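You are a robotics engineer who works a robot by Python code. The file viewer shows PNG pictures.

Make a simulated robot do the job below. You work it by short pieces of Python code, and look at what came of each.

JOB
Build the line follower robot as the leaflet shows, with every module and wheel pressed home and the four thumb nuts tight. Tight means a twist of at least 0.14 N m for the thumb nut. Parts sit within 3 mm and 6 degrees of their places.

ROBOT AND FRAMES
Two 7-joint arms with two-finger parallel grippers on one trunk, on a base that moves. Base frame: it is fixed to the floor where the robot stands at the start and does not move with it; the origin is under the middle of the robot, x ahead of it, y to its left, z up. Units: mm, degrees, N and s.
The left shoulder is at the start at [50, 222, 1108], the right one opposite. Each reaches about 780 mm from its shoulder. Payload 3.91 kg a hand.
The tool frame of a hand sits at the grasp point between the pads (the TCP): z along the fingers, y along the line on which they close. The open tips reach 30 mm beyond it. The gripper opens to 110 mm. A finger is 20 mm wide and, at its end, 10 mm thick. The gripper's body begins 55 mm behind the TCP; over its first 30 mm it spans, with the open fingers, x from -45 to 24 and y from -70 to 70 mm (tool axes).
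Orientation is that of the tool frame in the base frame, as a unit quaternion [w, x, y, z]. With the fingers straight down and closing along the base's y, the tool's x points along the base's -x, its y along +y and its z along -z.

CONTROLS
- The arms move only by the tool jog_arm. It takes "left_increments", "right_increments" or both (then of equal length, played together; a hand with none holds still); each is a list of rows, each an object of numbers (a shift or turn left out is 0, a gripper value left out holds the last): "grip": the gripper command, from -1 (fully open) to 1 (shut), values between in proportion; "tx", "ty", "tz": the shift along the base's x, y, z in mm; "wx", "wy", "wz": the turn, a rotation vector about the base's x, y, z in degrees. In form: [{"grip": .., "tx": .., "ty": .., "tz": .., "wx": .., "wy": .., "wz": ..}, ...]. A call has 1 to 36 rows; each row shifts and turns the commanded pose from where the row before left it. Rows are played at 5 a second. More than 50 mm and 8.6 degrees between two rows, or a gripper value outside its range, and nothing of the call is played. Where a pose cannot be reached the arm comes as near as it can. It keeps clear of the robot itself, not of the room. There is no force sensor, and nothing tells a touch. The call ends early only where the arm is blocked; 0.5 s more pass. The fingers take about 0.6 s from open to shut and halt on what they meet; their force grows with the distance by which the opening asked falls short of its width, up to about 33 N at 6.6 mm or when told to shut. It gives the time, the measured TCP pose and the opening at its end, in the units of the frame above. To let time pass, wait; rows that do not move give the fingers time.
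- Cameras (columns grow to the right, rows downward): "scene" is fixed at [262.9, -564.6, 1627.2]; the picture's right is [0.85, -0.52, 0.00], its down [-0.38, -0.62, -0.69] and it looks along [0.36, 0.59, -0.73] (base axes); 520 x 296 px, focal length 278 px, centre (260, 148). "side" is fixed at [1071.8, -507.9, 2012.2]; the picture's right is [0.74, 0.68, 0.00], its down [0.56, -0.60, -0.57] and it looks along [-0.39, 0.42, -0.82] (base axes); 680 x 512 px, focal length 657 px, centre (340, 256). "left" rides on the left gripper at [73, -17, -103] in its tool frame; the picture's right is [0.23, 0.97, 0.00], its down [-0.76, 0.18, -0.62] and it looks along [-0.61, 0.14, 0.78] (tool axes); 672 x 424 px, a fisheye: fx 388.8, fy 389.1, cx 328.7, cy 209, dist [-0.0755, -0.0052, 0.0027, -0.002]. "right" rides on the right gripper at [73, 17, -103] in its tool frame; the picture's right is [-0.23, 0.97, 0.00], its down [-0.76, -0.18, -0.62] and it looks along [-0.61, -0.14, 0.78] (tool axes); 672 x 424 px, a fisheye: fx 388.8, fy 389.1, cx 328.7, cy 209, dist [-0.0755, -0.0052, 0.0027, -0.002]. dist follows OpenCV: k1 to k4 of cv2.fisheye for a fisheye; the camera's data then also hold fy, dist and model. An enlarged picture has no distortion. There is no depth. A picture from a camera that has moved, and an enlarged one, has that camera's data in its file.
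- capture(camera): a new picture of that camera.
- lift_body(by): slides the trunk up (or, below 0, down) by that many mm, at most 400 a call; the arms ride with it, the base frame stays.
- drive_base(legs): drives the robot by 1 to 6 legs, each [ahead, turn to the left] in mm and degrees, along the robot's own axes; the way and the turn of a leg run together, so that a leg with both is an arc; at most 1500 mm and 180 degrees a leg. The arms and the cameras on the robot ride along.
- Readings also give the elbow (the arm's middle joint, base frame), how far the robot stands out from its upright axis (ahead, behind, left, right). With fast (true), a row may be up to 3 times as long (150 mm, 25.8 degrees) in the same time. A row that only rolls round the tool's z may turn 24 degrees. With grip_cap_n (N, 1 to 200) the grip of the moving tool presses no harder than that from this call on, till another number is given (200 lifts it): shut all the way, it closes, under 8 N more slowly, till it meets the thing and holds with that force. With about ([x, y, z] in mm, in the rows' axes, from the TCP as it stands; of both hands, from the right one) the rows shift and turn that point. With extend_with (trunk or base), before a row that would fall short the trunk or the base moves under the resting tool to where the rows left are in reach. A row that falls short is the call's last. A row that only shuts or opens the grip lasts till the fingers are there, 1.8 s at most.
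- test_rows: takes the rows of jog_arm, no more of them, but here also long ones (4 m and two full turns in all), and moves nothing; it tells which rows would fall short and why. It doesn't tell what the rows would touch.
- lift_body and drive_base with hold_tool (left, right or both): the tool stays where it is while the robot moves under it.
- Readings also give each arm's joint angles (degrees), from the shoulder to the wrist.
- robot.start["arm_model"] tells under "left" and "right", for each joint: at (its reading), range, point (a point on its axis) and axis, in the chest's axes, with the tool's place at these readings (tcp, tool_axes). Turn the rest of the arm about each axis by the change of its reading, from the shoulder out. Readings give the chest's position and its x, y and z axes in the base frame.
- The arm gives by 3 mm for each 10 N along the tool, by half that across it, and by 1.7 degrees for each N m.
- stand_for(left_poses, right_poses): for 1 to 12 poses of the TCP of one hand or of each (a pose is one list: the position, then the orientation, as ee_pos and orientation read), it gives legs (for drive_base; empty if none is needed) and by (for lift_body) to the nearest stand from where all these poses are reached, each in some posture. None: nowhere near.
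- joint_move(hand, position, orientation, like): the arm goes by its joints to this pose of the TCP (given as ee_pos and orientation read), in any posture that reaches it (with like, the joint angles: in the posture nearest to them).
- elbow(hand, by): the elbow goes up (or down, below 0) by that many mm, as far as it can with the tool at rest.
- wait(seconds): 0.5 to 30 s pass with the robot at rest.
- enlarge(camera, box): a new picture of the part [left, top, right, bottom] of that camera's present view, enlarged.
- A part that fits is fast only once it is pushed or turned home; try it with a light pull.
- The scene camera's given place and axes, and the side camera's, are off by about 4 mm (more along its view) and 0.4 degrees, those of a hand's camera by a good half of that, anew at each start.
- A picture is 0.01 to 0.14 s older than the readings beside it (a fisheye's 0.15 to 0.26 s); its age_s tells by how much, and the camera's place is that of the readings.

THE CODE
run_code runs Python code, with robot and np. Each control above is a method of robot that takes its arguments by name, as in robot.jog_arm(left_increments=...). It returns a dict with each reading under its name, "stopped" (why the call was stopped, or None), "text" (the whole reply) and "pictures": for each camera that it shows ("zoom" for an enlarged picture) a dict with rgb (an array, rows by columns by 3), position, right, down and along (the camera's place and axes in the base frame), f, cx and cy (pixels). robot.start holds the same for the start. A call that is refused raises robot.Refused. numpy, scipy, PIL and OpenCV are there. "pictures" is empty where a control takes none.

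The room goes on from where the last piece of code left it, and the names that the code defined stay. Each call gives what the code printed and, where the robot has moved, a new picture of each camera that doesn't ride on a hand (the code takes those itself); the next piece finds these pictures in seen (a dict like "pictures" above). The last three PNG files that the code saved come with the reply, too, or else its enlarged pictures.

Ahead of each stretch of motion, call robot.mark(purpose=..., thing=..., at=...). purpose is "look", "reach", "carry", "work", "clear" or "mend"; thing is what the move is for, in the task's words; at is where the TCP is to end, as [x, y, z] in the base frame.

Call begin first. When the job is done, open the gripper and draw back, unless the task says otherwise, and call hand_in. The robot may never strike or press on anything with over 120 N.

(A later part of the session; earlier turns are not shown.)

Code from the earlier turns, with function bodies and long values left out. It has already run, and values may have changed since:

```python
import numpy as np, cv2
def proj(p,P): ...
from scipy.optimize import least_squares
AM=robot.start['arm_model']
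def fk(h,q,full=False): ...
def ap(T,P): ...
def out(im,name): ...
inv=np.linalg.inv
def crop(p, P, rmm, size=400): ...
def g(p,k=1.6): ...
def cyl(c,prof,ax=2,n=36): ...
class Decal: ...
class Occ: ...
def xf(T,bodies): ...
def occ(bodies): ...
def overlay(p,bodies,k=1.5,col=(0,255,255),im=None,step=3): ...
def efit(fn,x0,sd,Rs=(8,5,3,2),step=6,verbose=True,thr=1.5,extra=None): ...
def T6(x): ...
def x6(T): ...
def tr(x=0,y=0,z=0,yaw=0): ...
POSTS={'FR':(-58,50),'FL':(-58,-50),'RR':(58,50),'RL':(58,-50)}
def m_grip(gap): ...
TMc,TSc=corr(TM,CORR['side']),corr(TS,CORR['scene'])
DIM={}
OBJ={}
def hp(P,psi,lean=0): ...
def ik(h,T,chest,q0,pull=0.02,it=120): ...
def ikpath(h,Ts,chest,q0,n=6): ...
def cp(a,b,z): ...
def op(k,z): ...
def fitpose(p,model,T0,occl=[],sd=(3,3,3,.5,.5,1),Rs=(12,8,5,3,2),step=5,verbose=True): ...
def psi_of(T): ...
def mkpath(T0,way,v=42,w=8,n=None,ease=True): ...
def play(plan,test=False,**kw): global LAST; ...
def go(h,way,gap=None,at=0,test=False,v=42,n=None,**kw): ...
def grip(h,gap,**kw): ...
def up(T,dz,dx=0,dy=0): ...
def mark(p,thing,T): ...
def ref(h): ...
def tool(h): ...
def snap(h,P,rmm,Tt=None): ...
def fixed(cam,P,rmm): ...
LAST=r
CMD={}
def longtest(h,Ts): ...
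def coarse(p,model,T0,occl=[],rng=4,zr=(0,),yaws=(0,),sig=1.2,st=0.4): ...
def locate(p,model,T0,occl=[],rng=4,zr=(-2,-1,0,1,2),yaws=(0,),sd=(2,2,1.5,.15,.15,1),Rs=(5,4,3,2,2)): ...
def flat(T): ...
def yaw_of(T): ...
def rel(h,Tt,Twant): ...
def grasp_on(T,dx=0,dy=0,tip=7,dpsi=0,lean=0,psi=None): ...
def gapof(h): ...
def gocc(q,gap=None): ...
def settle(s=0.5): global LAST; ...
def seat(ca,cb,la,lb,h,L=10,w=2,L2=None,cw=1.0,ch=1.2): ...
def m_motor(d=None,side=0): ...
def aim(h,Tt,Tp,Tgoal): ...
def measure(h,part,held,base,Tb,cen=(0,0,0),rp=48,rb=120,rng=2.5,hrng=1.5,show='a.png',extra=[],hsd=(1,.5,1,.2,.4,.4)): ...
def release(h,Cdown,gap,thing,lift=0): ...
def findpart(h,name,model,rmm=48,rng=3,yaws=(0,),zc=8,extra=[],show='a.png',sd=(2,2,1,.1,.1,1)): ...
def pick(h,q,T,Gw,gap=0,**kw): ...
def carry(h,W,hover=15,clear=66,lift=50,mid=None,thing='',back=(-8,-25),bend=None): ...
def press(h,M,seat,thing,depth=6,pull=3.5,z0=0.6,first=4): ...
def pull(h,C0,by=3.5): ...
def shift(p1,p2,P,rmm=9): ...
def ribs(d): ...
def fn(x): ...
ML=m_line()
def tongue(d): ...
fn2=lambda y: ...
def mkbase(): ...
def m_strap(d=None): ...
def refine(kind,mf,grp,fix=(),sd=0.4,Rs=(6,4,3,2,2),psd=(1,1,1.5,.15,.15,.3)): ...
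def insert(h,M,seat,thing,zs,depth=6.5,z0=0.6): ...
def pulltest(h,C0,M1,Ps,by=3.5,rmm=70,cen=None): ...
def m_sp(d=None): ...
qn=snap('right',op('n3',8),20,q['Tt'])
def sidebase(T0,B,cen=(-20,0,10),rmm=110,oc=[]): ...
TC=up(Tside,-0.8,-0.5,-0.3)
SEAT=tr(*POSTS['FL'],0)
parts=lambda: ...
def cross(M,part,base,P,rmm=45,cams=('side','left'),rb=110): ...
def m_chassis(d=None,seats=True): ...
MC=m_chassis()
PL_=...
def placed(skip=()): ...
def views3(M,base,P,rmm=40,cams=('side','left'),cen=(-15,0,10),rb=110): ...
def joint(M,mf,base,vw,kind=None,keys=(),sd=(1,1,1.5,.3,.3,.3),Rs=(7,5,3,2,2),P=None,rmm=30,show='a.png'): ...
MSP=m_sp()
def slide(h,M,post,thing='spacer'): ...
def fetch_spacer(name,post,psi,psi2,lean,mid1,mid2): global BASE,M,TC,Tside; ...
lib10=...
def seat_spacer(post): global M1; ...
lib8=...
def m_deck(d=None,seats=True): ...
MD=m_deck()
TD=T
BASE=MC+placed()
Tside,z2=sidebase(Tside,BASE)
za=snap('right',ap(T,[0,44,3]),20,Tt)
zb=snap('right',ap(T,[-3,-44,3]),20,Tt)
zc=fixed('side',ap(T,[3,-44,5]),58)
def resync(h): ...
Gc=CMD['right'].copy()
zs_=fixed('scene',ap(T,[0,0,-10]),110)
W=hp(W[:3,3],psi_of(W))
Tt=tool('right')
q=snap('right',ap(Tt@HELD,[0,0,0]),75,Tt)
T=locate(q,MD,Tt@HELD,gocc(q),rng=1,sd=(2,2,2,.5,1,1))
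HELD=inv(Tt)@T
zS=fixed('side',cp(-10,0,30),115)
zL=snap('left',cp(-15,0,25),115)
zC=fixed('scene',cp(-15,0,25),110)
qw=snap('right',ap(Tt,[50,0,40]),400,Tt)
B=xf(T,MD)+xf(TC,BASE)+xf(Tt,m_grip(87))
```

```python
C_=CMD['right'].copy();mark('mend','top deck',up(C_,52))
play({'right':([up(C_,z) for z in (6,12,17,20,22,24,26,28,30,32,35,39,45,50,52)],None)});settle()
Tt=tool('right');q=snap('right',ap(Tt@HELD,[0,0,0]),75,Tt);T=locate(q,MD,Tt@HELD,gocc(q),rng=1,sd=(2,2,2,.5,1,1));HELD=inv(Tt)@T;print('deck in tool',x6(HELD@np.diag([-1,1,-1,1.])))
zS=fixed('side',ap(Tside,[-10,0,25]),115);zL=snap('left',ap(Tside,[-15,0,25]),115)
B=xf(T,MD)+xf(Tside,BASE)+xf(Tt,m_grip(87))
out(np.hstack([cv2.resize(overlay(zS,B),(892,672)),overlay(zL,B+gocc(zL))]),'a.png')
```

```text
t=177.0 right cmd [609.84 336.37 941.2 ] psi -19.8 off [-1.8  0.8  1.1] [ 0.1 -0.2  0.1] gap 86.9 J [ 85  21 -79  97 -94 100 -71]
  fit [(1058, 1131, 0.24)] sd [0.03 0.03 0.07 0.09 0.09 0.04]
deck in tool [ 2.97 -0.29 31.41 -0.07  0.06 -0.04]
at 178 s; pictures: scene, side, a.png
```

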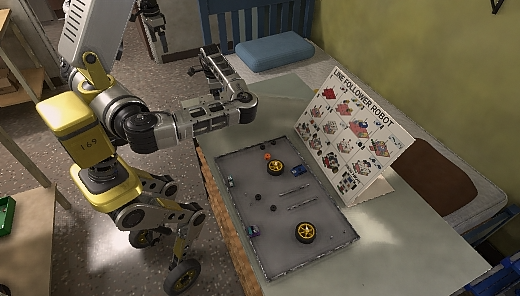

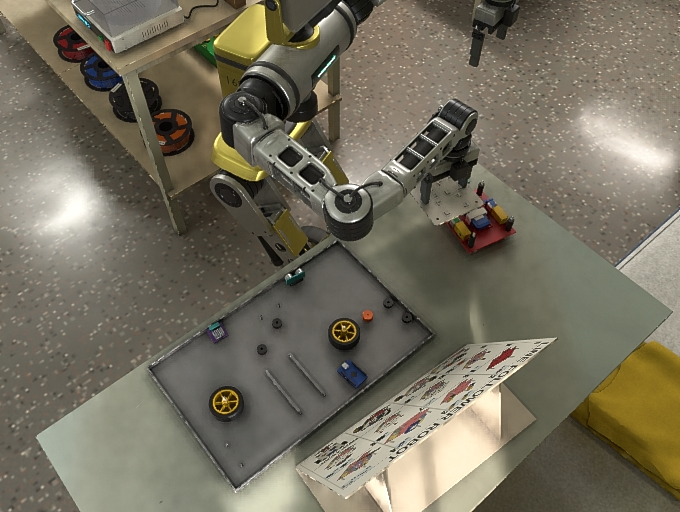

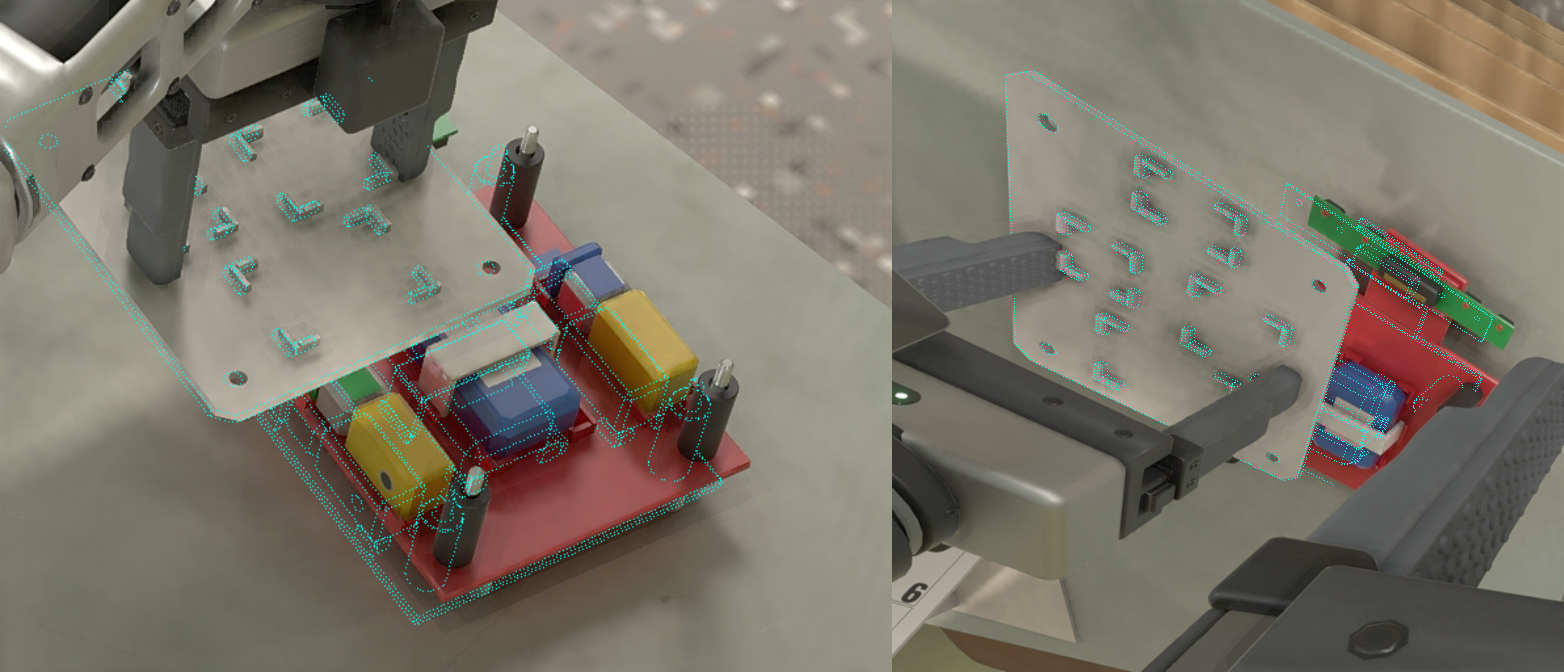

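```python
ocD=occ(xf(T,MD))+xf(Tt,m_grip(87))
Pm=[[58,50,47],[58,-50,47],[-58,50,47],[72,63,0],[72,-63,0]];U=np.array([(726,364),(477,470),(532,129),(750,460),(447,596)])*680/892
T0=Tside.copy();s=least_squares(lambda x:(proj(zS,ap(T0@tr(x[0],x[1],0,x[2]),Pm))-U).ravel(),[0,0,0]);T0=T0@tr(s.x[0],s.x[1],0,s.x[2]);print(s.x,abs(s.fun).max())
Tside=locate(zS,BASE,T0,ocD,rng=1.5,zr=(0,),sd=(2,2,.01,.3,.3,.5),Rs=(3,2,2));print(x6(Tside))
zL=snap('left',ap(Tside,[-50,10,10]),90)
Tl=locate(zL,BASE,Tside,ocD+gocc(zL),rng=3,sd=(2,2,2,.1,.1,.5),Rs=(3,2,2));print(x6(Tl))
vw=[(zS,Tside,ocD),(zL,Tl,ocD+gocc(zL))]
for k in PL_:
    T0,m=PL_[k];oth=occ(MC+placed([k]))
    try:
        x=efit(lambda x:[(p,xf(Tb_,xf(T0@T6(x),m)+oth)+oc) for p,Tb_,oc in vw],np.zeros(6),(1,1,1,1,1,1),Rs=(5,3,2),verbose=False);print(k,x)
    except Exception as e: print(k,'not seen')
out(np.hstack([cv2.resize(overlay(zS,xf(Tside,BASE)+ocD),(892,672)),overlay(zL,xf(Tl,BASE)+ocD+gocc(zL))]),'a.png')
```

```text
[-2.5  13.94 -0.41] 1.9539910452784284
  fit [(1446, 1548, 0.39)] sd [0.07 0.06 0.01 0.09 0.12 0.06]
[681.3  379.03 840.55   0.03  -0.32 -20.64]
  fit [(1117, 1184, 0.78)] sd [0.31 0.17 0.39 0.09 0.09 0.08]
[681.19 375.46 837.02   0.03  -0.28 -20.52]
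gm [ 0.07 -0.08 -0.07 -0.49 -0.37  0.18]
bm [ 0.1   0.07 -0.04 -0.12 -0.31  0.03]
batt [ 0.02 -0.46 -0.05 -0.07 -0.52 -0.36]
line [-0.08 -0.16  0.74 -0.42  0.25 -0.32]
strap [ 0.17  0.26 -0.03 -0.09 -0.43 -0.02]
spFL not seen
spFR [-0.13 -0.23 -0.18  0.34 -0.04  0.  ]
spRL [-0.47 -0.46  0.14  0.09 -0.07  0.  ]
spRR [-0.15 -0.36 -0.16  0.19  0.09 -0.  ]
at 178 s; pictures: a.png
```

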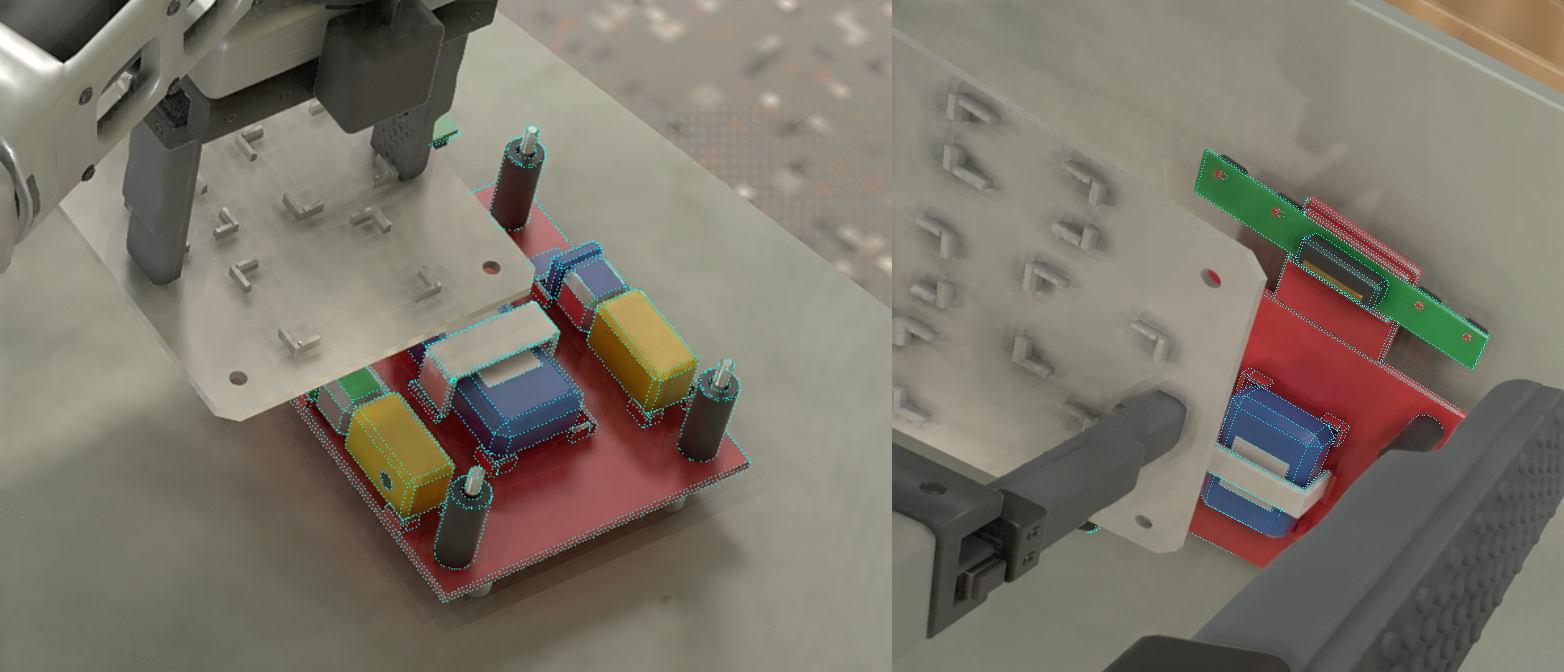

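```python
Tside=flat(Tside);TC=up(Tside,-0.8,-0.6,-0.5);SEAT=tr(0,0,39)
W=TC@SEAT@inv(HELD);W=hp(W[:3,3],psi_of(W));print(W[:3,3]);assert abs(W[2,3]-910)<4
mark('carry','top deck',W)
Wh=up(W,17,0.8,-0.3);Md=up(W,30,-14,-9)
go('right',[Md,Wh],v=[30,14]);settle()
lib10+=r'''
def deckfit(Tdeck,show='a.png'):
    global Tside
    Tt=tool('right');R_=inv(Tside)@Tdeck
    zS=fixed('side',ap(Tside,[0,0,25]),105);zS2=fixed('side',ap(Tside,[58,-45,45]),58);zS3=fixed('side',ap(Tside,[58,50,45]),58);zL=snap('left',ap(Tside,[-55,0,25]),90)
    gp=m_grip(gapof('right'));tl=inv(HELD)
    def scn(R_): return xf(R_,MD)+xf(R_@tl,gp)
    Ts=coarse(zS,BASE,Tside,occ(xf(Tside,scn(R_))),2,(0,));Rs_=inv(Ts)@coarse(zS,MD,Ts@R_,xf(Ts@R_@tl,gp),3,(0,))
    Tl=coarse(zL,BASE,Ts,occ(xf(Ts,scn(Rs_)))+gocc(zL),4,(-3,-1.5,0))
    def fn(x):
        B=BASE+scn(Rs_@T6(x[:6]));A=xf(Ts@T6(x[6:12]),B);return [(zS,A),(zS2,A),(zS3,A),(zL,xf(Tl@T6(x[12:]),B)+gocc(zL))]
    x=efit(fn,np.zeros(18),[2,2,2,.15,.15,.5]+[1,1,.3,.1,.1,.5]+[2,2,2,.15,.15,.3],Rs=(6,4,3,2,2),step=4)
    R_=Rs_@T6(x[:6]);V=fn(x);print('deck in chassis',x6(R_),'chassis',x6(Ts@T6(x[6:12])))
    if show: out(np.hstack([cv2.resize(overlay(*V[0]),(892,672)),overlay(*V[3])]),show)
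    return R_,Ts@T6(x[6:12]),V
'''
open('lib10.py','w').write(lib10); exec(lib10)
R_,Tb,V=deckfit(up(tool('right')@HELD,0.8,0.6,0.5))
```

```text
[683.56 377.81 910.17]
 t=179.0 right cmd [684.36 377.51 927.17] psi -20.7 off [ 0.8  0.6 -0.7] [ 0.   0.1 -0.2] gap 86.9 J [ 86  10 -81  70 -97  96 -86]
  fit [(2005, 2140, 0.35), (2130, 2261, 0.26), (1087, 1111, 0.21), (1722, 1845, 0.53)] sd [0.07 0.08 0.11 0.06 0.06 0.04 0.14 0.14 0.24 0.05 0.04 0.03 0.3  0.18 0.44 0.1  0.09 0.07]
deck in chassis [ 0.51  1.27 55.16 -0.01 -0.2  -0.28] chassis [681.42 379.04 840.48   0.01  -0.21 -20.61]
at 180 s; pictures: scene, side, a.png
```

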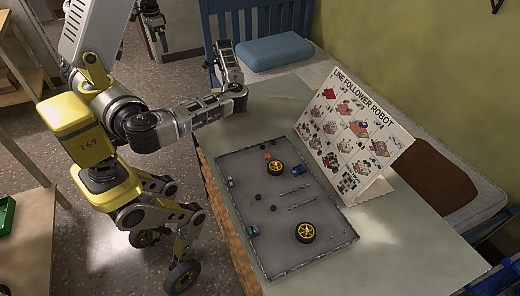

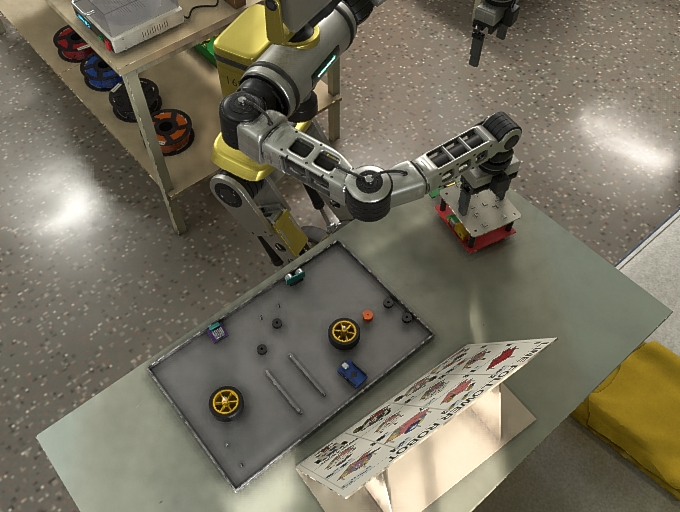

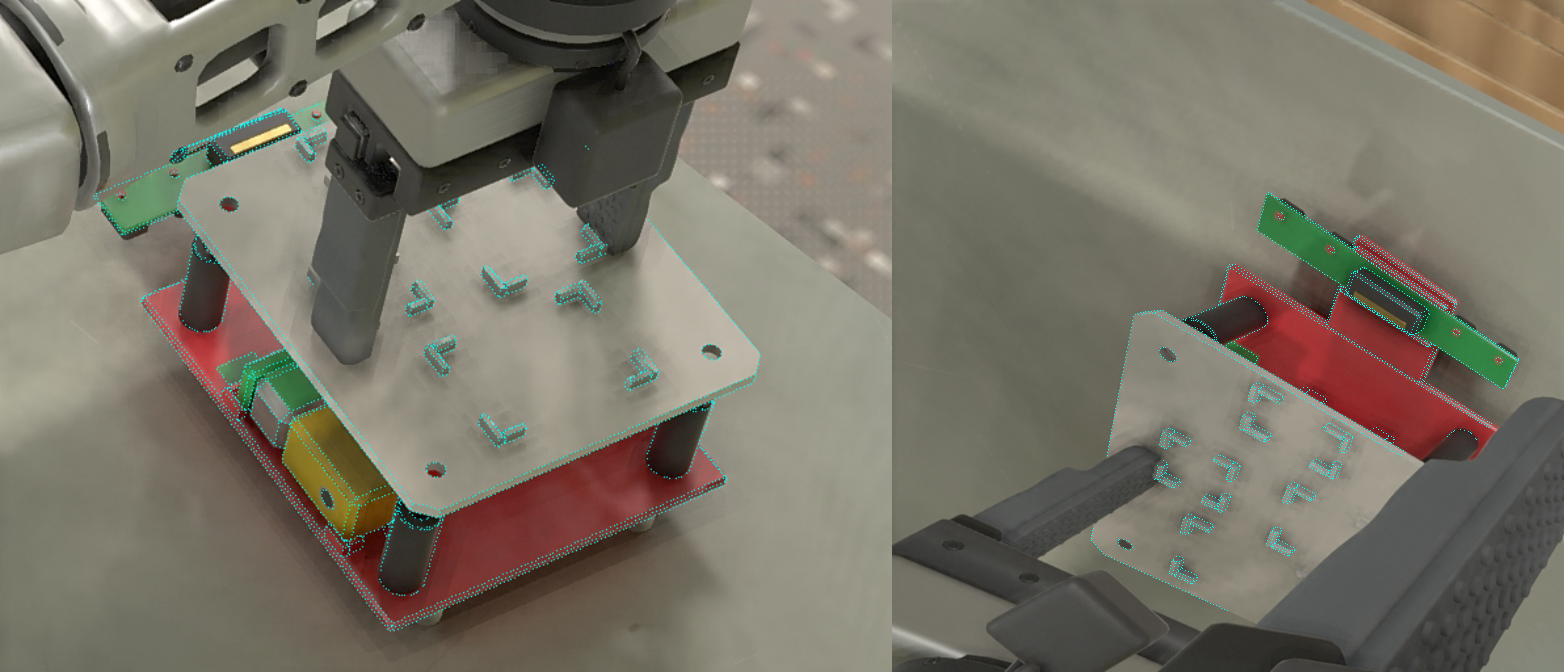

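```python
Tt=Tb@R_@inv(HELD)
C0_=aim('right',Tt,Tb@R_,flat(Tb)@SEAT)
play({'right':([up(C0_,z) for z in (15,14,12.5,11,9.5,8.5)],None)});settle()
R_,Tb,V=deckfit(Tside@tr(0,0,47.5),show=None)
Tt=tool('right');hs=[snap('right',ap(Tt@HELD,[*POSTS[k],0]),12,Tt) for k in ('FL','FR','RL','RR')]
out(np.hstack([cv2.resize(g(z,1.2),(336,336)) for z in hs]),'a.png')
```

```text
t=181.0 right cmd [683.64 376.49 919.5 ] psi -20.4 off [-0.2  0.2 -0.2] [-0.1 -0.1  0.1] gap 86.9 J [ 85  11 -81  71 -97  96 -86]
  fit [(1845, 2033, 0.32), (2134, 2262, 0.24), (1033, 1082, 0.19), (1652, 1773, 0.48)] sd [0.07 0.08 0.11 0.06 0.07 0.04 0.14 0.14 0.24 0.05 0.05 0.03 0.31 0.19 0.46 0.11 0.09 0.07]
deck in chassis [-0.31 -0.23 48.19 -0.01 -0.25  0.21] chassis [681.42 379.04 840.49   0.01  -0.2  -20.6 ]
at 182 s; pictures: scene, side, a.png
```

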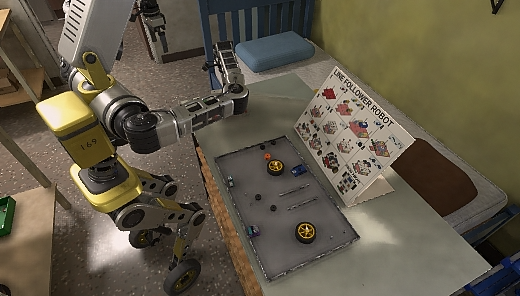

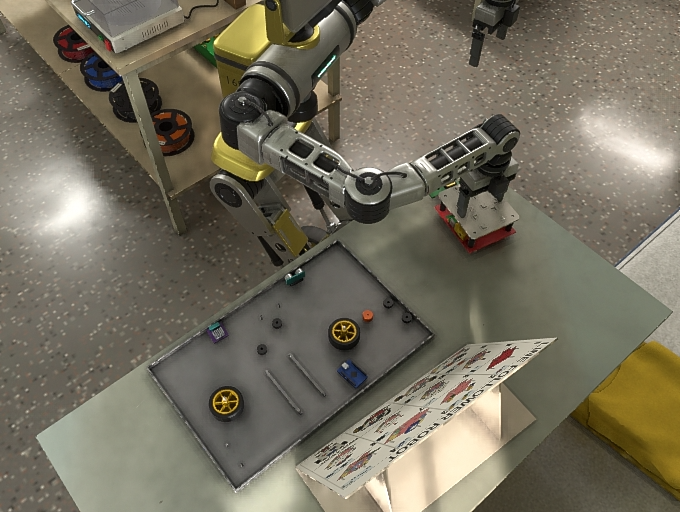

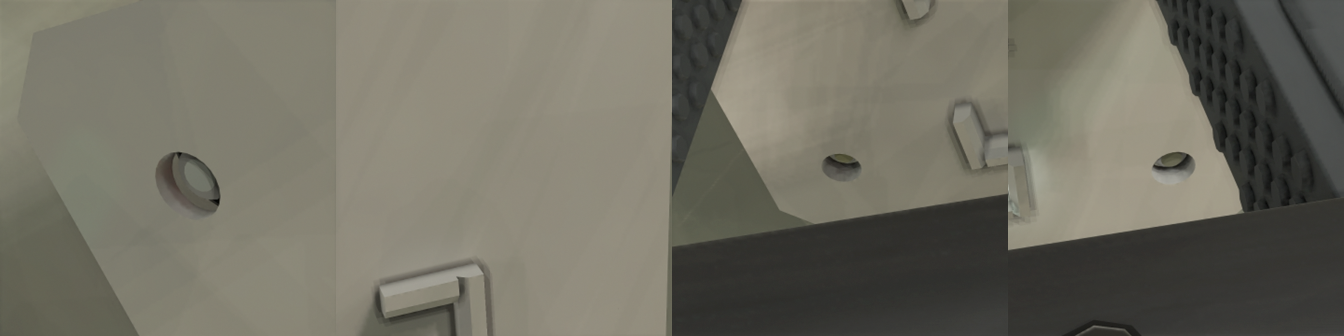

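```python
C0_=aim('right',Tb@R_@inv(HELD),Tb@R_,flat(Tb)@SEAT)
play({'right':([up(C0_,z) for z in (7,4.5,2,0.5,-0.7)],None)});settle()
R_,Tb,V=deckfit(Tside@tr(0,0,39))
```

```text
t=182.8 right cmd [684.17 376.56 909.61] psi -20.6 off [ 2.4  0.6 -0.6] [ 0.1 -0.  -0.3] gap 86.9 J [ 84  11 -82  70 -98  95 -86]
  fit [(1896, 2089, 0.33), (2153, 2285, 0.25), (1039, 1093, 0.21), (1644, 1759, 0.47)] sd [0.07 0.07 0.1  0.06 0.06 0.04 0.13 0.14 0.24 0.05 0.04 0.03 0.31 0.18 0.45 0.11 0.09 0.06]
deck in chassis [-0.1   0.25 38.51  0.02 -0.2  -0.14] chassis [682.93 378.86 840.53   0.03  -0.17 -20.79]
at 183 s; pictures: scene, side, a.png
```

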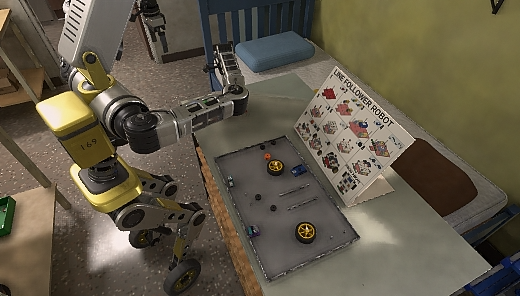

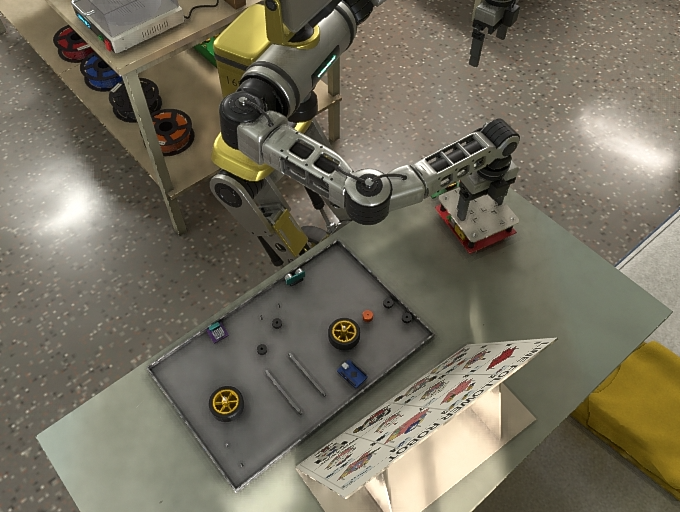

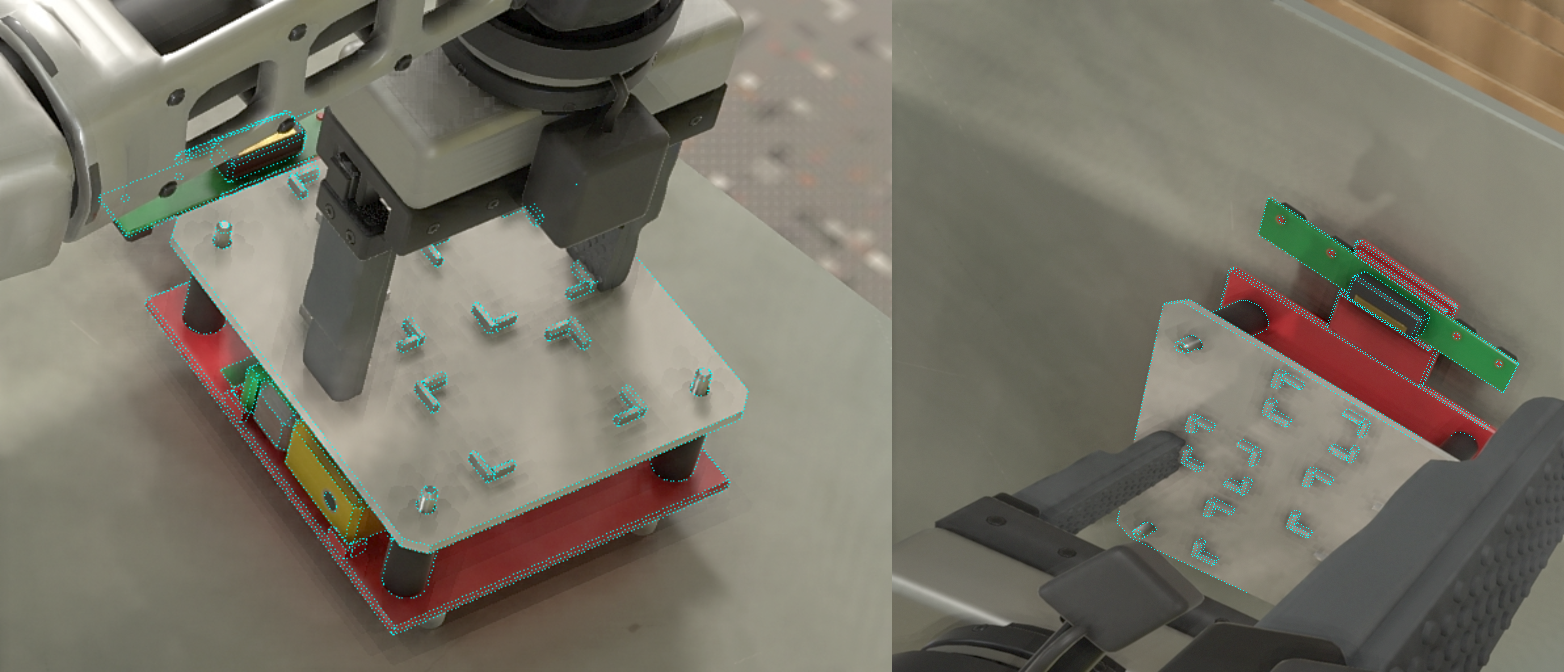

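```python
Tside=flat(Tb);TC=up(Tside,-0.8,-0.6,-0.5);DZ=38.6
PL_['deck']=[tr(0,0,DZ),MD];BASE=MC+placed()
lib8+=r'''
def m_nut(d=None):
    d={**DIM['nut'],**(d or {})};t=np.arange(48)*np.pi/24;r=d['r']-d['d']*np.tile([0,d['k'],1,d['k']],12)
    ring=lambda z:np.stack([r*np.cos(t),r*np.sin(t),np.full(48,z)],1)
    return [Occ(cyl([0,0,0],[(d['r']-d['d']-0.05,0.02),(d['r']-d['d']-0.05,d['h']-0.02)],n=24)),Decal(ring(d['h']),[0,0,1]),Decal(ring(0),[0,0,1]),Decal(cyl([0,0,0],[(d['ri'],d['h']+0.02)],n=24),[0,0,1])]
'''
open('lib8.py','w').write(lib8); exec(lib8)
DIM['nut']=dict(r=10.5,d=0.7,k=0.6,h=11,ri=2.8)
T=coarse(qn,m_nut(),up(OBJ['n3'],0.5,-1.7,-1),gocc(qn,30),rng=2,zr=(-1,0,1),yaws=range(0,30,3));print(x6(T))
ocn=gocc(qn,30)+occ(xf(OBJ['s1'],MSP))
T1=tr(*OBJ['n3'][:3,3]+[0,0,.5],yaw_of(T))
Ts_,V=refine('nut',m_nut,[([qn],T,ocn),([TMc],T1,[]),([TSc],T1,[])],sd=0.5,psd=(1,1,.8,.1,.1,2),Rs=(8,6,4,3,2,2));print([x6(t) for t in Ts_]);MN=m_nut()
out(np.hstack([overlay(crop(p,T_[:3,3]+[0,0,6],17,450),B,k=2) for (p,B),T_ in zip(V,Ts_)]),'a.png')
def hold_pose(Tc,lean=68):
    H=hp([0,0,0],yaw_of(Tc),lean);tipc=ap(Tc,[-104.5+10*np.cos(np.radians(lean)),0,3.2+10*np.sin(np.radians(lean))]);H[:3,3]=tipc-31*H[:3,2];return H
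H=hold_pose(TC);Hpre=H.copy();Hpre[:3,3]+=-H[:3,2]*25+[0,0,22]
print(H[:3,3],Hpre[:3,3])
Lmid=hp([480,520,980],-8,34)
longtest('left',[Lmid,Hpre,H])
CHs=tr(184.8,275.3,1109,13.96)
for q_,e in ikpath('left',[CMD['left'],Lmid,Hpre,H],CHs,LAST['left_joint angles']): print(q_,e)
for k in POSTS: print(k,np.hypot(*(cp(*POSTS[k],0)[:2]-[286.7,72])))
longtest('right',[up(CMD['right'],30),hp(cp(58,50,100),0),hp(cp(58,50,74),0)])
```

```text
[ 536.49 -111.19  823.86    0.      0.      0.18]
{'r': 10.65, 'd': 1.04, 'k': 0.58, 'h': 11.58, 'ri': 2.83}
[array([ 536.08, -111.09,  823.77,    0.  ,    0.01,   -0.05]), array([ 537.98, -110.21,  823.81,    0.  ,    0.  ,   -0.04]), array([ 537.74, -110.34,  823.79,    0.  ,   -0.  ,    0.32])]
[561.26 424.32 863.81] [539.59 432.55 895.18]
left hand would fall short: row 1, 2, 3 (row 1: joint 4 at its end (1 is at the shoulder); short by 20.0 mm and 5.0 degrees; another posture of the arm reaches the last pose; with extend_with the robot looks for a place from which the rows are in reach)
[ 126.13   61.46 -118.61  142.73 -103.55   62.06 -117.44] 19.183333409735454
[   1.49   33.87  -29.41  138.41 -159.24   51.4  -164.6 ] 17.128986104605797
[   4.69   33.44  -34.04  130.22 -159.24   45.11 -164.6 ] 22.110894779200912
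FR 518.3009242386042
FL 428.1001636401948
RR 573.7785758613128
RL 493.81753326467305
every row is in reach
at 183 s; pictures: scene, side, a.png
```

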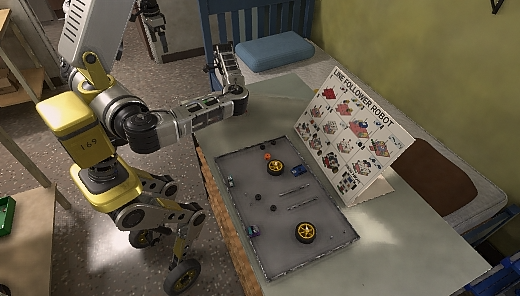

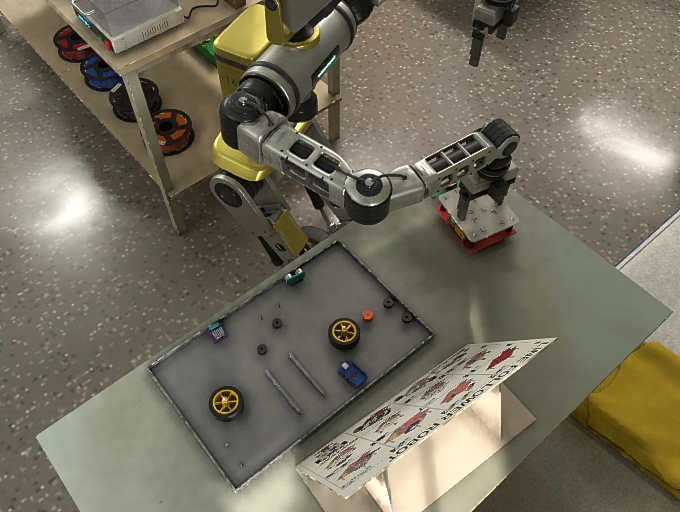

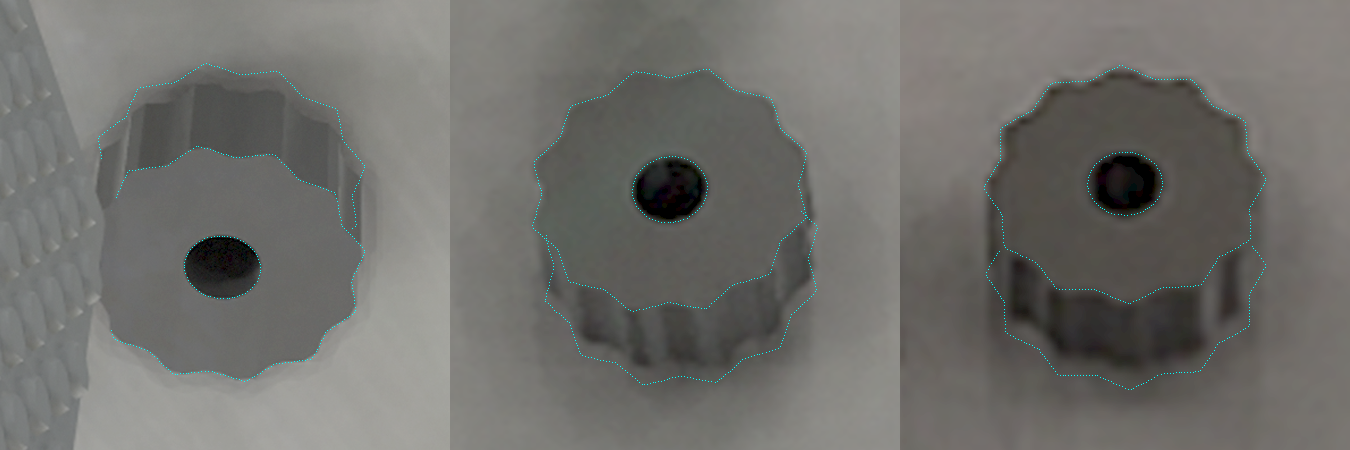

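```python
lib8=lib8.replace("Decal(ring(0),[0,0,1])","Decal(ring(d['z0']),[0,0,1])").replace("(d['r']-d['d']-0.05,0.02)","(d['r']-d['d']-0.05,d['z0']+0.02)");open('lib8.py','w').write(lib8);exec(lib8)
DIM['nut'].update(z0=2.8)
Ts_,V=refine('nut',m_nut,[([qn],Ts_[0],ocn),([TMc],Ts_[1],[]),([TSc],Ts_[2],[])],sd=0.5,psd=(1,1,.3,.1,.1,2),Rs=(5,4,3,2,2));MN=m_nut()
rs=np.random.RandomState(0)
def postures(h,T,n=40):
    lo,hi=np.array(AM[h]['range']).T;S=[]
    for i in range(n):
        q_,e=ik(h,T,CHs,lo+(hi-lo)*(0.1+0.8*rs.rand(7)),it=60)
        if e<0.5: S.append(np.r_[q_,ap(CHs,fk(h,q_,True)[2][3])])
    return np.round(sorted(S,key=lambda s:s[-1]))
for lean in (68,):
    H=hold_pose(TC,lean);print(postures('left',H))
    Hpre=H.copy();Hpre[:3,3]+=-H[:3,2]*10+[0,0,28]
    for Lm in (hp([590,560,990],-8,34),hp([570,520,950],-12,40)):
        longtest('left',[Lm,Hpre,H])
```

```text
{'r': 10.7, 'd': 1.12, 'k': 0.6, 'h': 11.64, 'ri': 2.83, 'z0': 2.65}
[[  -9.   12.  -22.  131.   16.  -51.   -8.  140.  547.  817.]
 [  -9.   12.  -22.  131.   16.  -51.   -8.  140.  548.  817.]
 [  -7.   17.  -26.  131.   14.  -49.   -1.  146.  574.  821.]
 [ -16.  -12.  -10.  131.   23.  -59.  -37.  137.  426.  824.]
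 [  -4.   21.  -29.  131.   12.  -48.    7.  153.  599.  828.]
 [ -16.  -15.   -8.  131. -157.   61.  139.  140.  408.  829.]
 [ -16.  -16.   -8.  131.   23.  -61.  -41.  140.  407.  829.]
 [ -17.  -19.   -7.  131.   24.  -62.  -45.  144.  390.  835.]
 [ -17.  -20.   -6.  131.   24.  -62.  -46.  144.  388.  836.]
 [ -17.  -21.   -6.  131. -156.   63.  134.  145.  385.  837.]
 [ -17.  -21.   -6.  131.   24.  -63.  -47.  145.  383.  838.]
 [ -17.  -22.   -6.  131.   24.  -63.  -48.  146.  379.  840.]
 [ -17.  -22.   -6.  131.   24.  -63.  -48.  146.  379.  840.]
 [  25.   45.  -63.  131.   -7.  -46.   54.  229.  721.  911.]
 [  29.   47.  -67.  131.   -9.  -47.   59.  238.  728.  922.]
 [  38.   49.  -77.  131.  -12.  -48.   68.  258.  740.  946.]
 [  52.   50.  -92.  131.  -16.  -50.   80.  287.  750.  980.]
 [  57.   49.  -97.  131.  163.   51.  -96.  296.  751.  992.]
 [  57.   49.  -97.  131.  163.   51.  -96.  296.  751.  992.]
 [  57.   49.  -98.  131.  163.   51.  -96.  298.  752.  994.]
 [  58.   49.  -99.  131.  162.   52.  -95.  300.  752.  997.]
 [  64.   48. -105.  131.  161.   53.  -90.  312.  752. 1011.]
 [  86.   40. -130.  131.  -23.  -59.  111.  366.  734. 1080.]]
left hand would fall short: row 2, 3 (row 2: joint 5, 7 at its end (1 is at the shoulder); short by 12.0 mm and 2.0 degrees; another posture of the arm reaches the last pose; with extend_with the robot looks for a place from which the rows are in reach)
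left hand would fall short: row 2, 3 (row 2: joint 5, 7 at its end (1 is at the shoulder); short by 10.0 mm and 3.0 degrees; another posture of the arm reaches the last pose; with extend_with the robot looks for a place from which the rows are in reach)
at 183 s; pictures: scene, side
```

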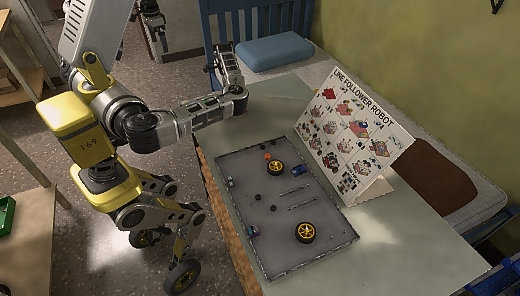

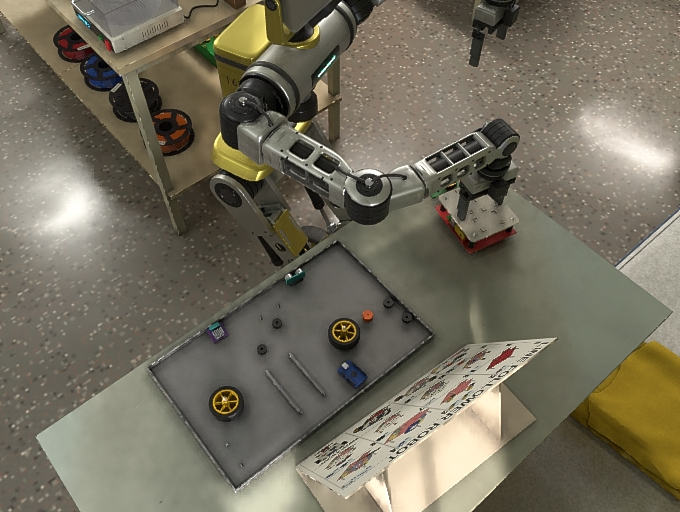

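```python
def hold_pose(Tc,lean=46):
    H=hp([0,0,0],yaw_of(Tc),lean);tipc=ap(Tc,[-107+10*np.cos(np.radians(lean)),0,3.0+10*np.sin(np.radians(lean))]);H[:3,3]=tipc-31*H[:3,2];return H
for lean in (50,45):
    H=hold_pose(TC,lean);Hpre=H.copy();Hpre[:3,3]+=-H[:3,2]*20+[0,0,15];Lm=hp([550,520,975],-8,22)
    longtest('left',[Lm,Hpre,H]);print(ikpath('left',[CMD['left'],Lm,Hpre,H],CHs,LAST['left_joint angles'])[-1])
G=grasp_on(OBJ['n4'],tip=6.3,psi=-15)
longtest('right',[up(CMD['right'],35),hp([620,100,950],-18),up(G,30),G,up(G,60),hp([640,80,960],25),hp(cp(58,-50,100),52),hp(cp(58,-50,76),52)])
```

```text
every row is in reach
(array([  84.24,   42.43, -111.73,  131.41, -162.81,   55.46,  -98.18]), 0.00783404597142917)
every row is in reach
(array([  89.57,   39.91, -113.47,  129.87, -152.99,   54.92, -100.05]), 9.773515317262748e-05)
every row is in reach
at 183 s; pictures: scene, side
```

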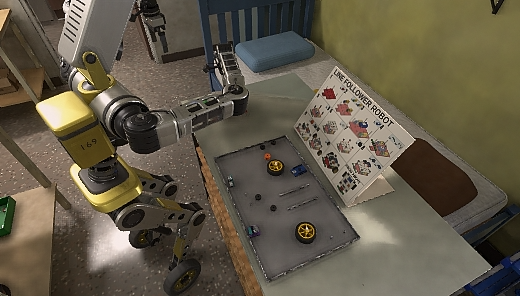

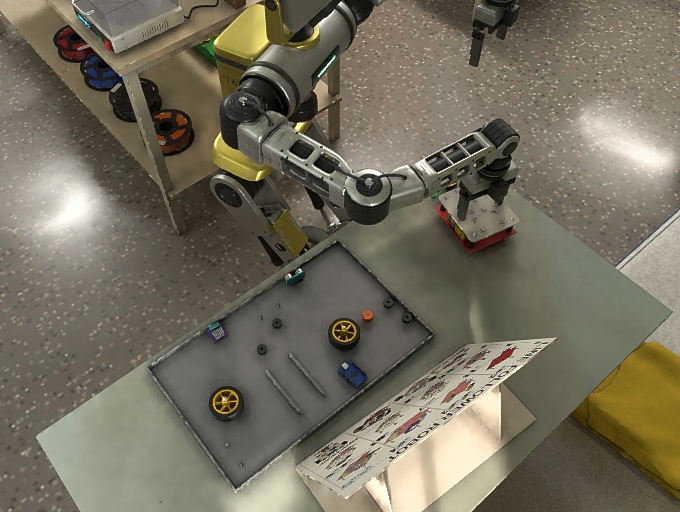

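```python
release('right',CMD['right'],97,'top deck')
H=hold_pose(TC,45);Hpre=H.copy();Hpre[:3,3]+=-H[:3,2]*16+[0,0,12];Lm=hp([545,515,975],-8,22)
G=grasp_on(OBJ['n4'],tip=6.5,psi=-15);assert abs(G[2,3]-860)<2
mark('reach','thumb nut',G)
PR=mkpath(CMD['right'],[up(CMD['right'],32),hp([625,110,950],-18),up(G,28)],v=[30,48,42])
PLf=[CMD['left']]*5+mkpath(CMD['left'],[Lm,Hpre],v=[38,24])
play({'right':(PR,{6:36}),'left':(PLf,{6:46})});settle()
Tt=tool('right');q=snap('right',op('n4',8),22,Tt)
T=coarse(q,MN,up(OBJ['n4'],0.4,-1.3,-0.8),gocc(q),rng=3,zr=(-1,0,1),yaws=range(0,30,3));T=fitpose(q,MN,T,gocc(q),sd=(2,2,1,.1,.1,2),Rs=(6,4,3,2));print(x6(T),x6(OBJ['n4']))
Ttl=tool('left');ql=snap('left',cp(-90,0,10),75,Ttl)
Tl=locate(ql,BASE,TC,gocc(ql),rng=4,zr=(-3,-2,-1,0,1,2),sd=(2,2,2,.2,.2,.5));print(x6(Tl))
out(np.hstack([overlay(q,xf(T,MN)+gocc(q),k=2),overlay(ql,xf(Tl,BASE)+gocc(ql))]),'a.png')
```

```text
t=183.8 right cmd [684.17 376.56 909.61] psi -20.6 off [ 2.3  0.6 -0.6] [ 0.1 -0.  -0.3] gap 96.6 J [ 84  11 -82  70 -98  95 -86]
 t=188.5 right cmd [ 558.34 -172.28  887.86] psi -15.0 off [-0.5  0.5 -0.1] [ 0.1 -0.1  0.2] gap 36.3 J [  75  110  -86  111  -89   78 -150]
 t=188.5 left cmd [557.84 425.62 895.03] psi -20.8 off [-0.4 -1.3  0.5] [-0.3  0.2 -0.2] gap 46.0 J [  92   43 -112  134 -149   56 -102]
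  fit [(297, 352, 0.46)] sd [0.07 0.09 0.22 0.09 0.09 0.21]
[ 556.66 -172.56  823.82   -0.01   -0.     24.1 ] [ 558.34 -172.28  823.36    0.      0.     -0.29]
  fit [(1970, 2334, 0.58)] sd [0.18 0.07 0.06 0.05 0.05 0.05]
[681.12 377.19 841.45   0.14   0.19 -20.78]
at 189 s; pictures: scene, side, a.png
```

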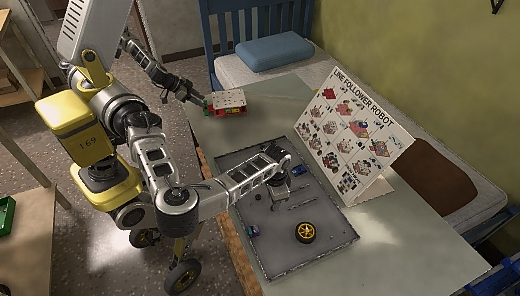

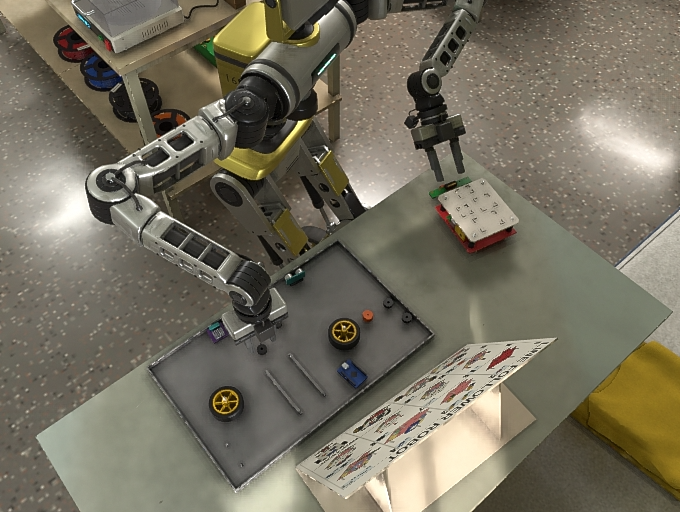

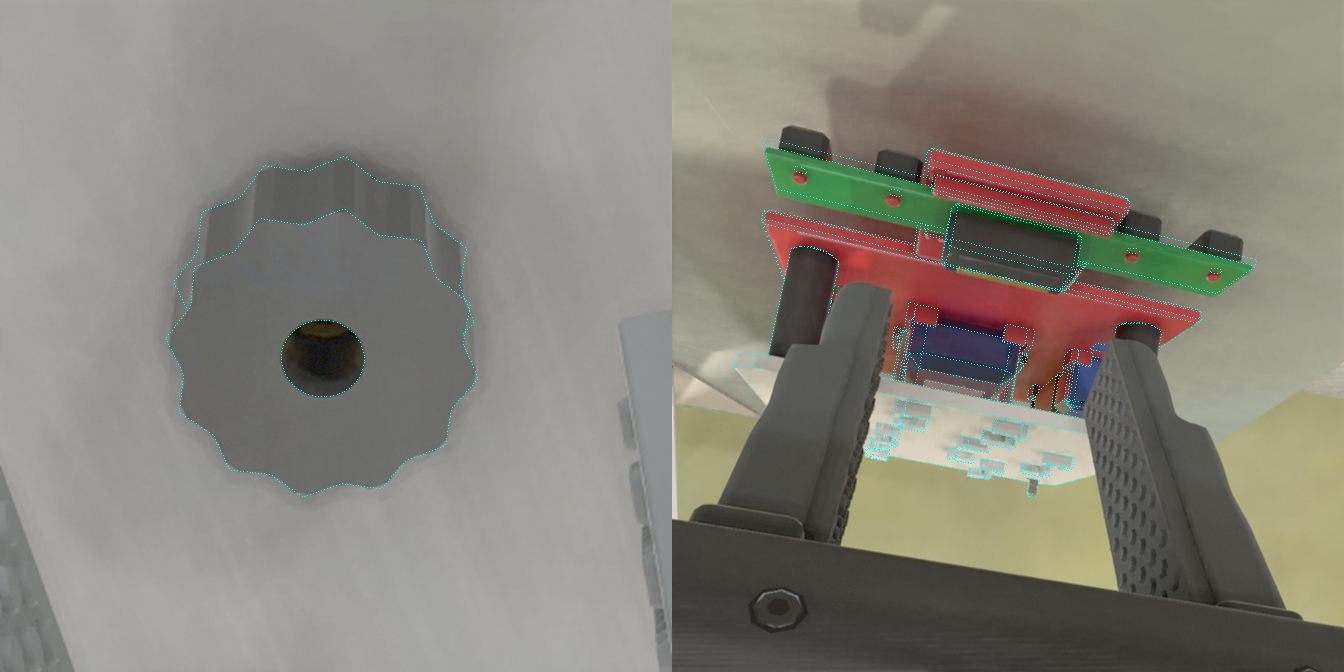

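```python
Tnut=T;qnut=q
za=snap('left',ap(Tl,[-110,-22,0]),36,Ttl);zb=snap('left',ap(Tl,[-110,22,0]),36,Ttl)
T0=PL_['line'][0];oth=occ(MC+placed(['line']))
x=efit(lambda x:[(p,xf(Tl,xf(T0@T6(x),ML)+oth)+gocc(ql)) for p in (ql,za,zb)],np.zeros(6),(1,1,1,1.5,1,1),Rs=(12,8,5,3,2));print(x)
out(np.hstack([overlay(p,xf(Tl,xf(T0@T6(x),ML)+MC)+gocc(ql),step=6) for p in (za,zb)]),'a.png')
```

```text
fit [(242, 351, 0.48), (284, 472, 0.56), (271, 441, 0.5)] sd [0.2  0.04 0.09 0.1  0.15 0.19]
[ 1.37  0.08  0.37  0.14 -4.54  0.61]
at 189 s; pictures: a.png
```

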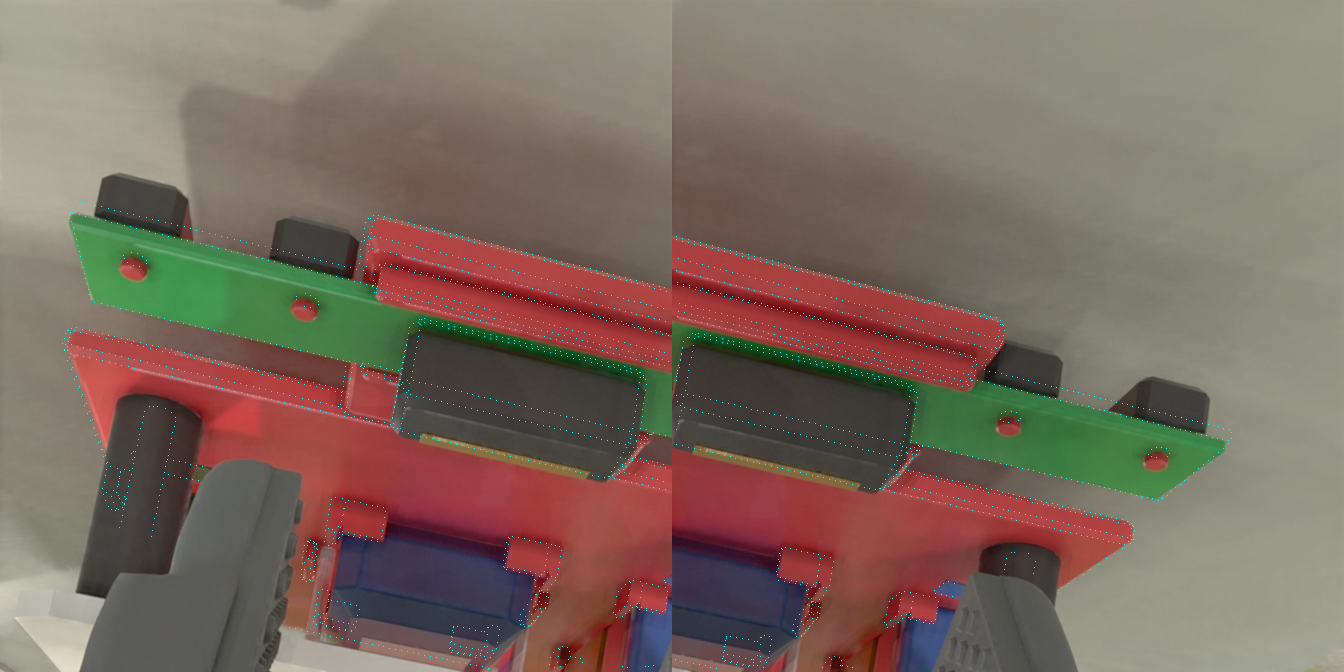

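```python
Hc=rel('left',Ttl,hold_pose(flat(Tl)@tr(0,0,0.8),45))
psi=-20.9;Gw=grasp_on(Tnut,tip=6.5,psi=psi);Gc=rel('right',qnut['Tt'],Gw)
PR=mkpath(CMD['right'],[up(Gc,10),Gc],v=14);PLf=mkpath(CMD['left'],[up(Hc,6,-1.5,0.6),Hc],v=10);n_=max(len(PR),len(PLf))
PR+=[Gc]*(n_-len(PR));PLf+=[Hc]*(n_-len(PLf))
play({'right':(PR+[Gc,Gc],{n_+1:0}),'left':(PLf+[Hc,Hc],{n_+1:0})});settle()
HELD=inv(Gw)@flat(Tnut)
Ttl=tool('left');za=snap('left',cp(-100,0,0),62,Ttl);Tl=locate(za,MC+placed(['line']),Tl,gocc(za)+occ(xf(Tl@PL_['line'][0],ML)),rng=2,sd=(2,2,2,.2,.2,.5))
mark('work','line sensor',up(Hc,3.5))
play({'left':([up(Hc,1.5),up(Hc,3.5)],None)});settle();zb=snap('left',cp(-100,0,0),62,Ttl)
print('rose',tool('left')[2,3]-Ttl[2,3],[shift(za,zb,ap(Tl,P),7) for P in ([-121,-21,-2],[-121,21,-2],[-74,-62,-2],[-110,-50,0])])
out(np.hstack([g(za),g(zb)]),'a.png')
```

```text
t=190.6 right cmd [ 557.65 -173.4   860.05] psi -21.0 off [ 0.1 -0.7  0.2] [ 0.2 -0.2 -0.2] gap 19.2 J [  72  109  -90  110  -90   73 -144]
 t=190.6 left cmd [567.43 422.1  873.11] psi -20.7 off [ 0.3 -0.9 -0.1] [-0.2  0.1  0.2] gap 28.9 J [  88   40 -112  130 -153   56 -101]
  fit [(1329, 1520, 0.55)] sd [0.17 0.07 0.05 0.05 0.04 0.06]
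 t=191.8 left cmd [567.43 422.1  876.61] psi -20.7 off [0.6 0.3 1. ] [-0.2  0.2  0.4] gap 28.9 J [  89   41 -112  130 -152   56 -101]
rose 4.39720902727413 [array([-0.01,  0.01,  0.57]), array([-1.83, -0.43,  0.39]), array([-0.85, -1.64,  0.35]), array([-0.01, -0.  ,  0.95])]
at 192 s; pictures: scene, side, a.png
```

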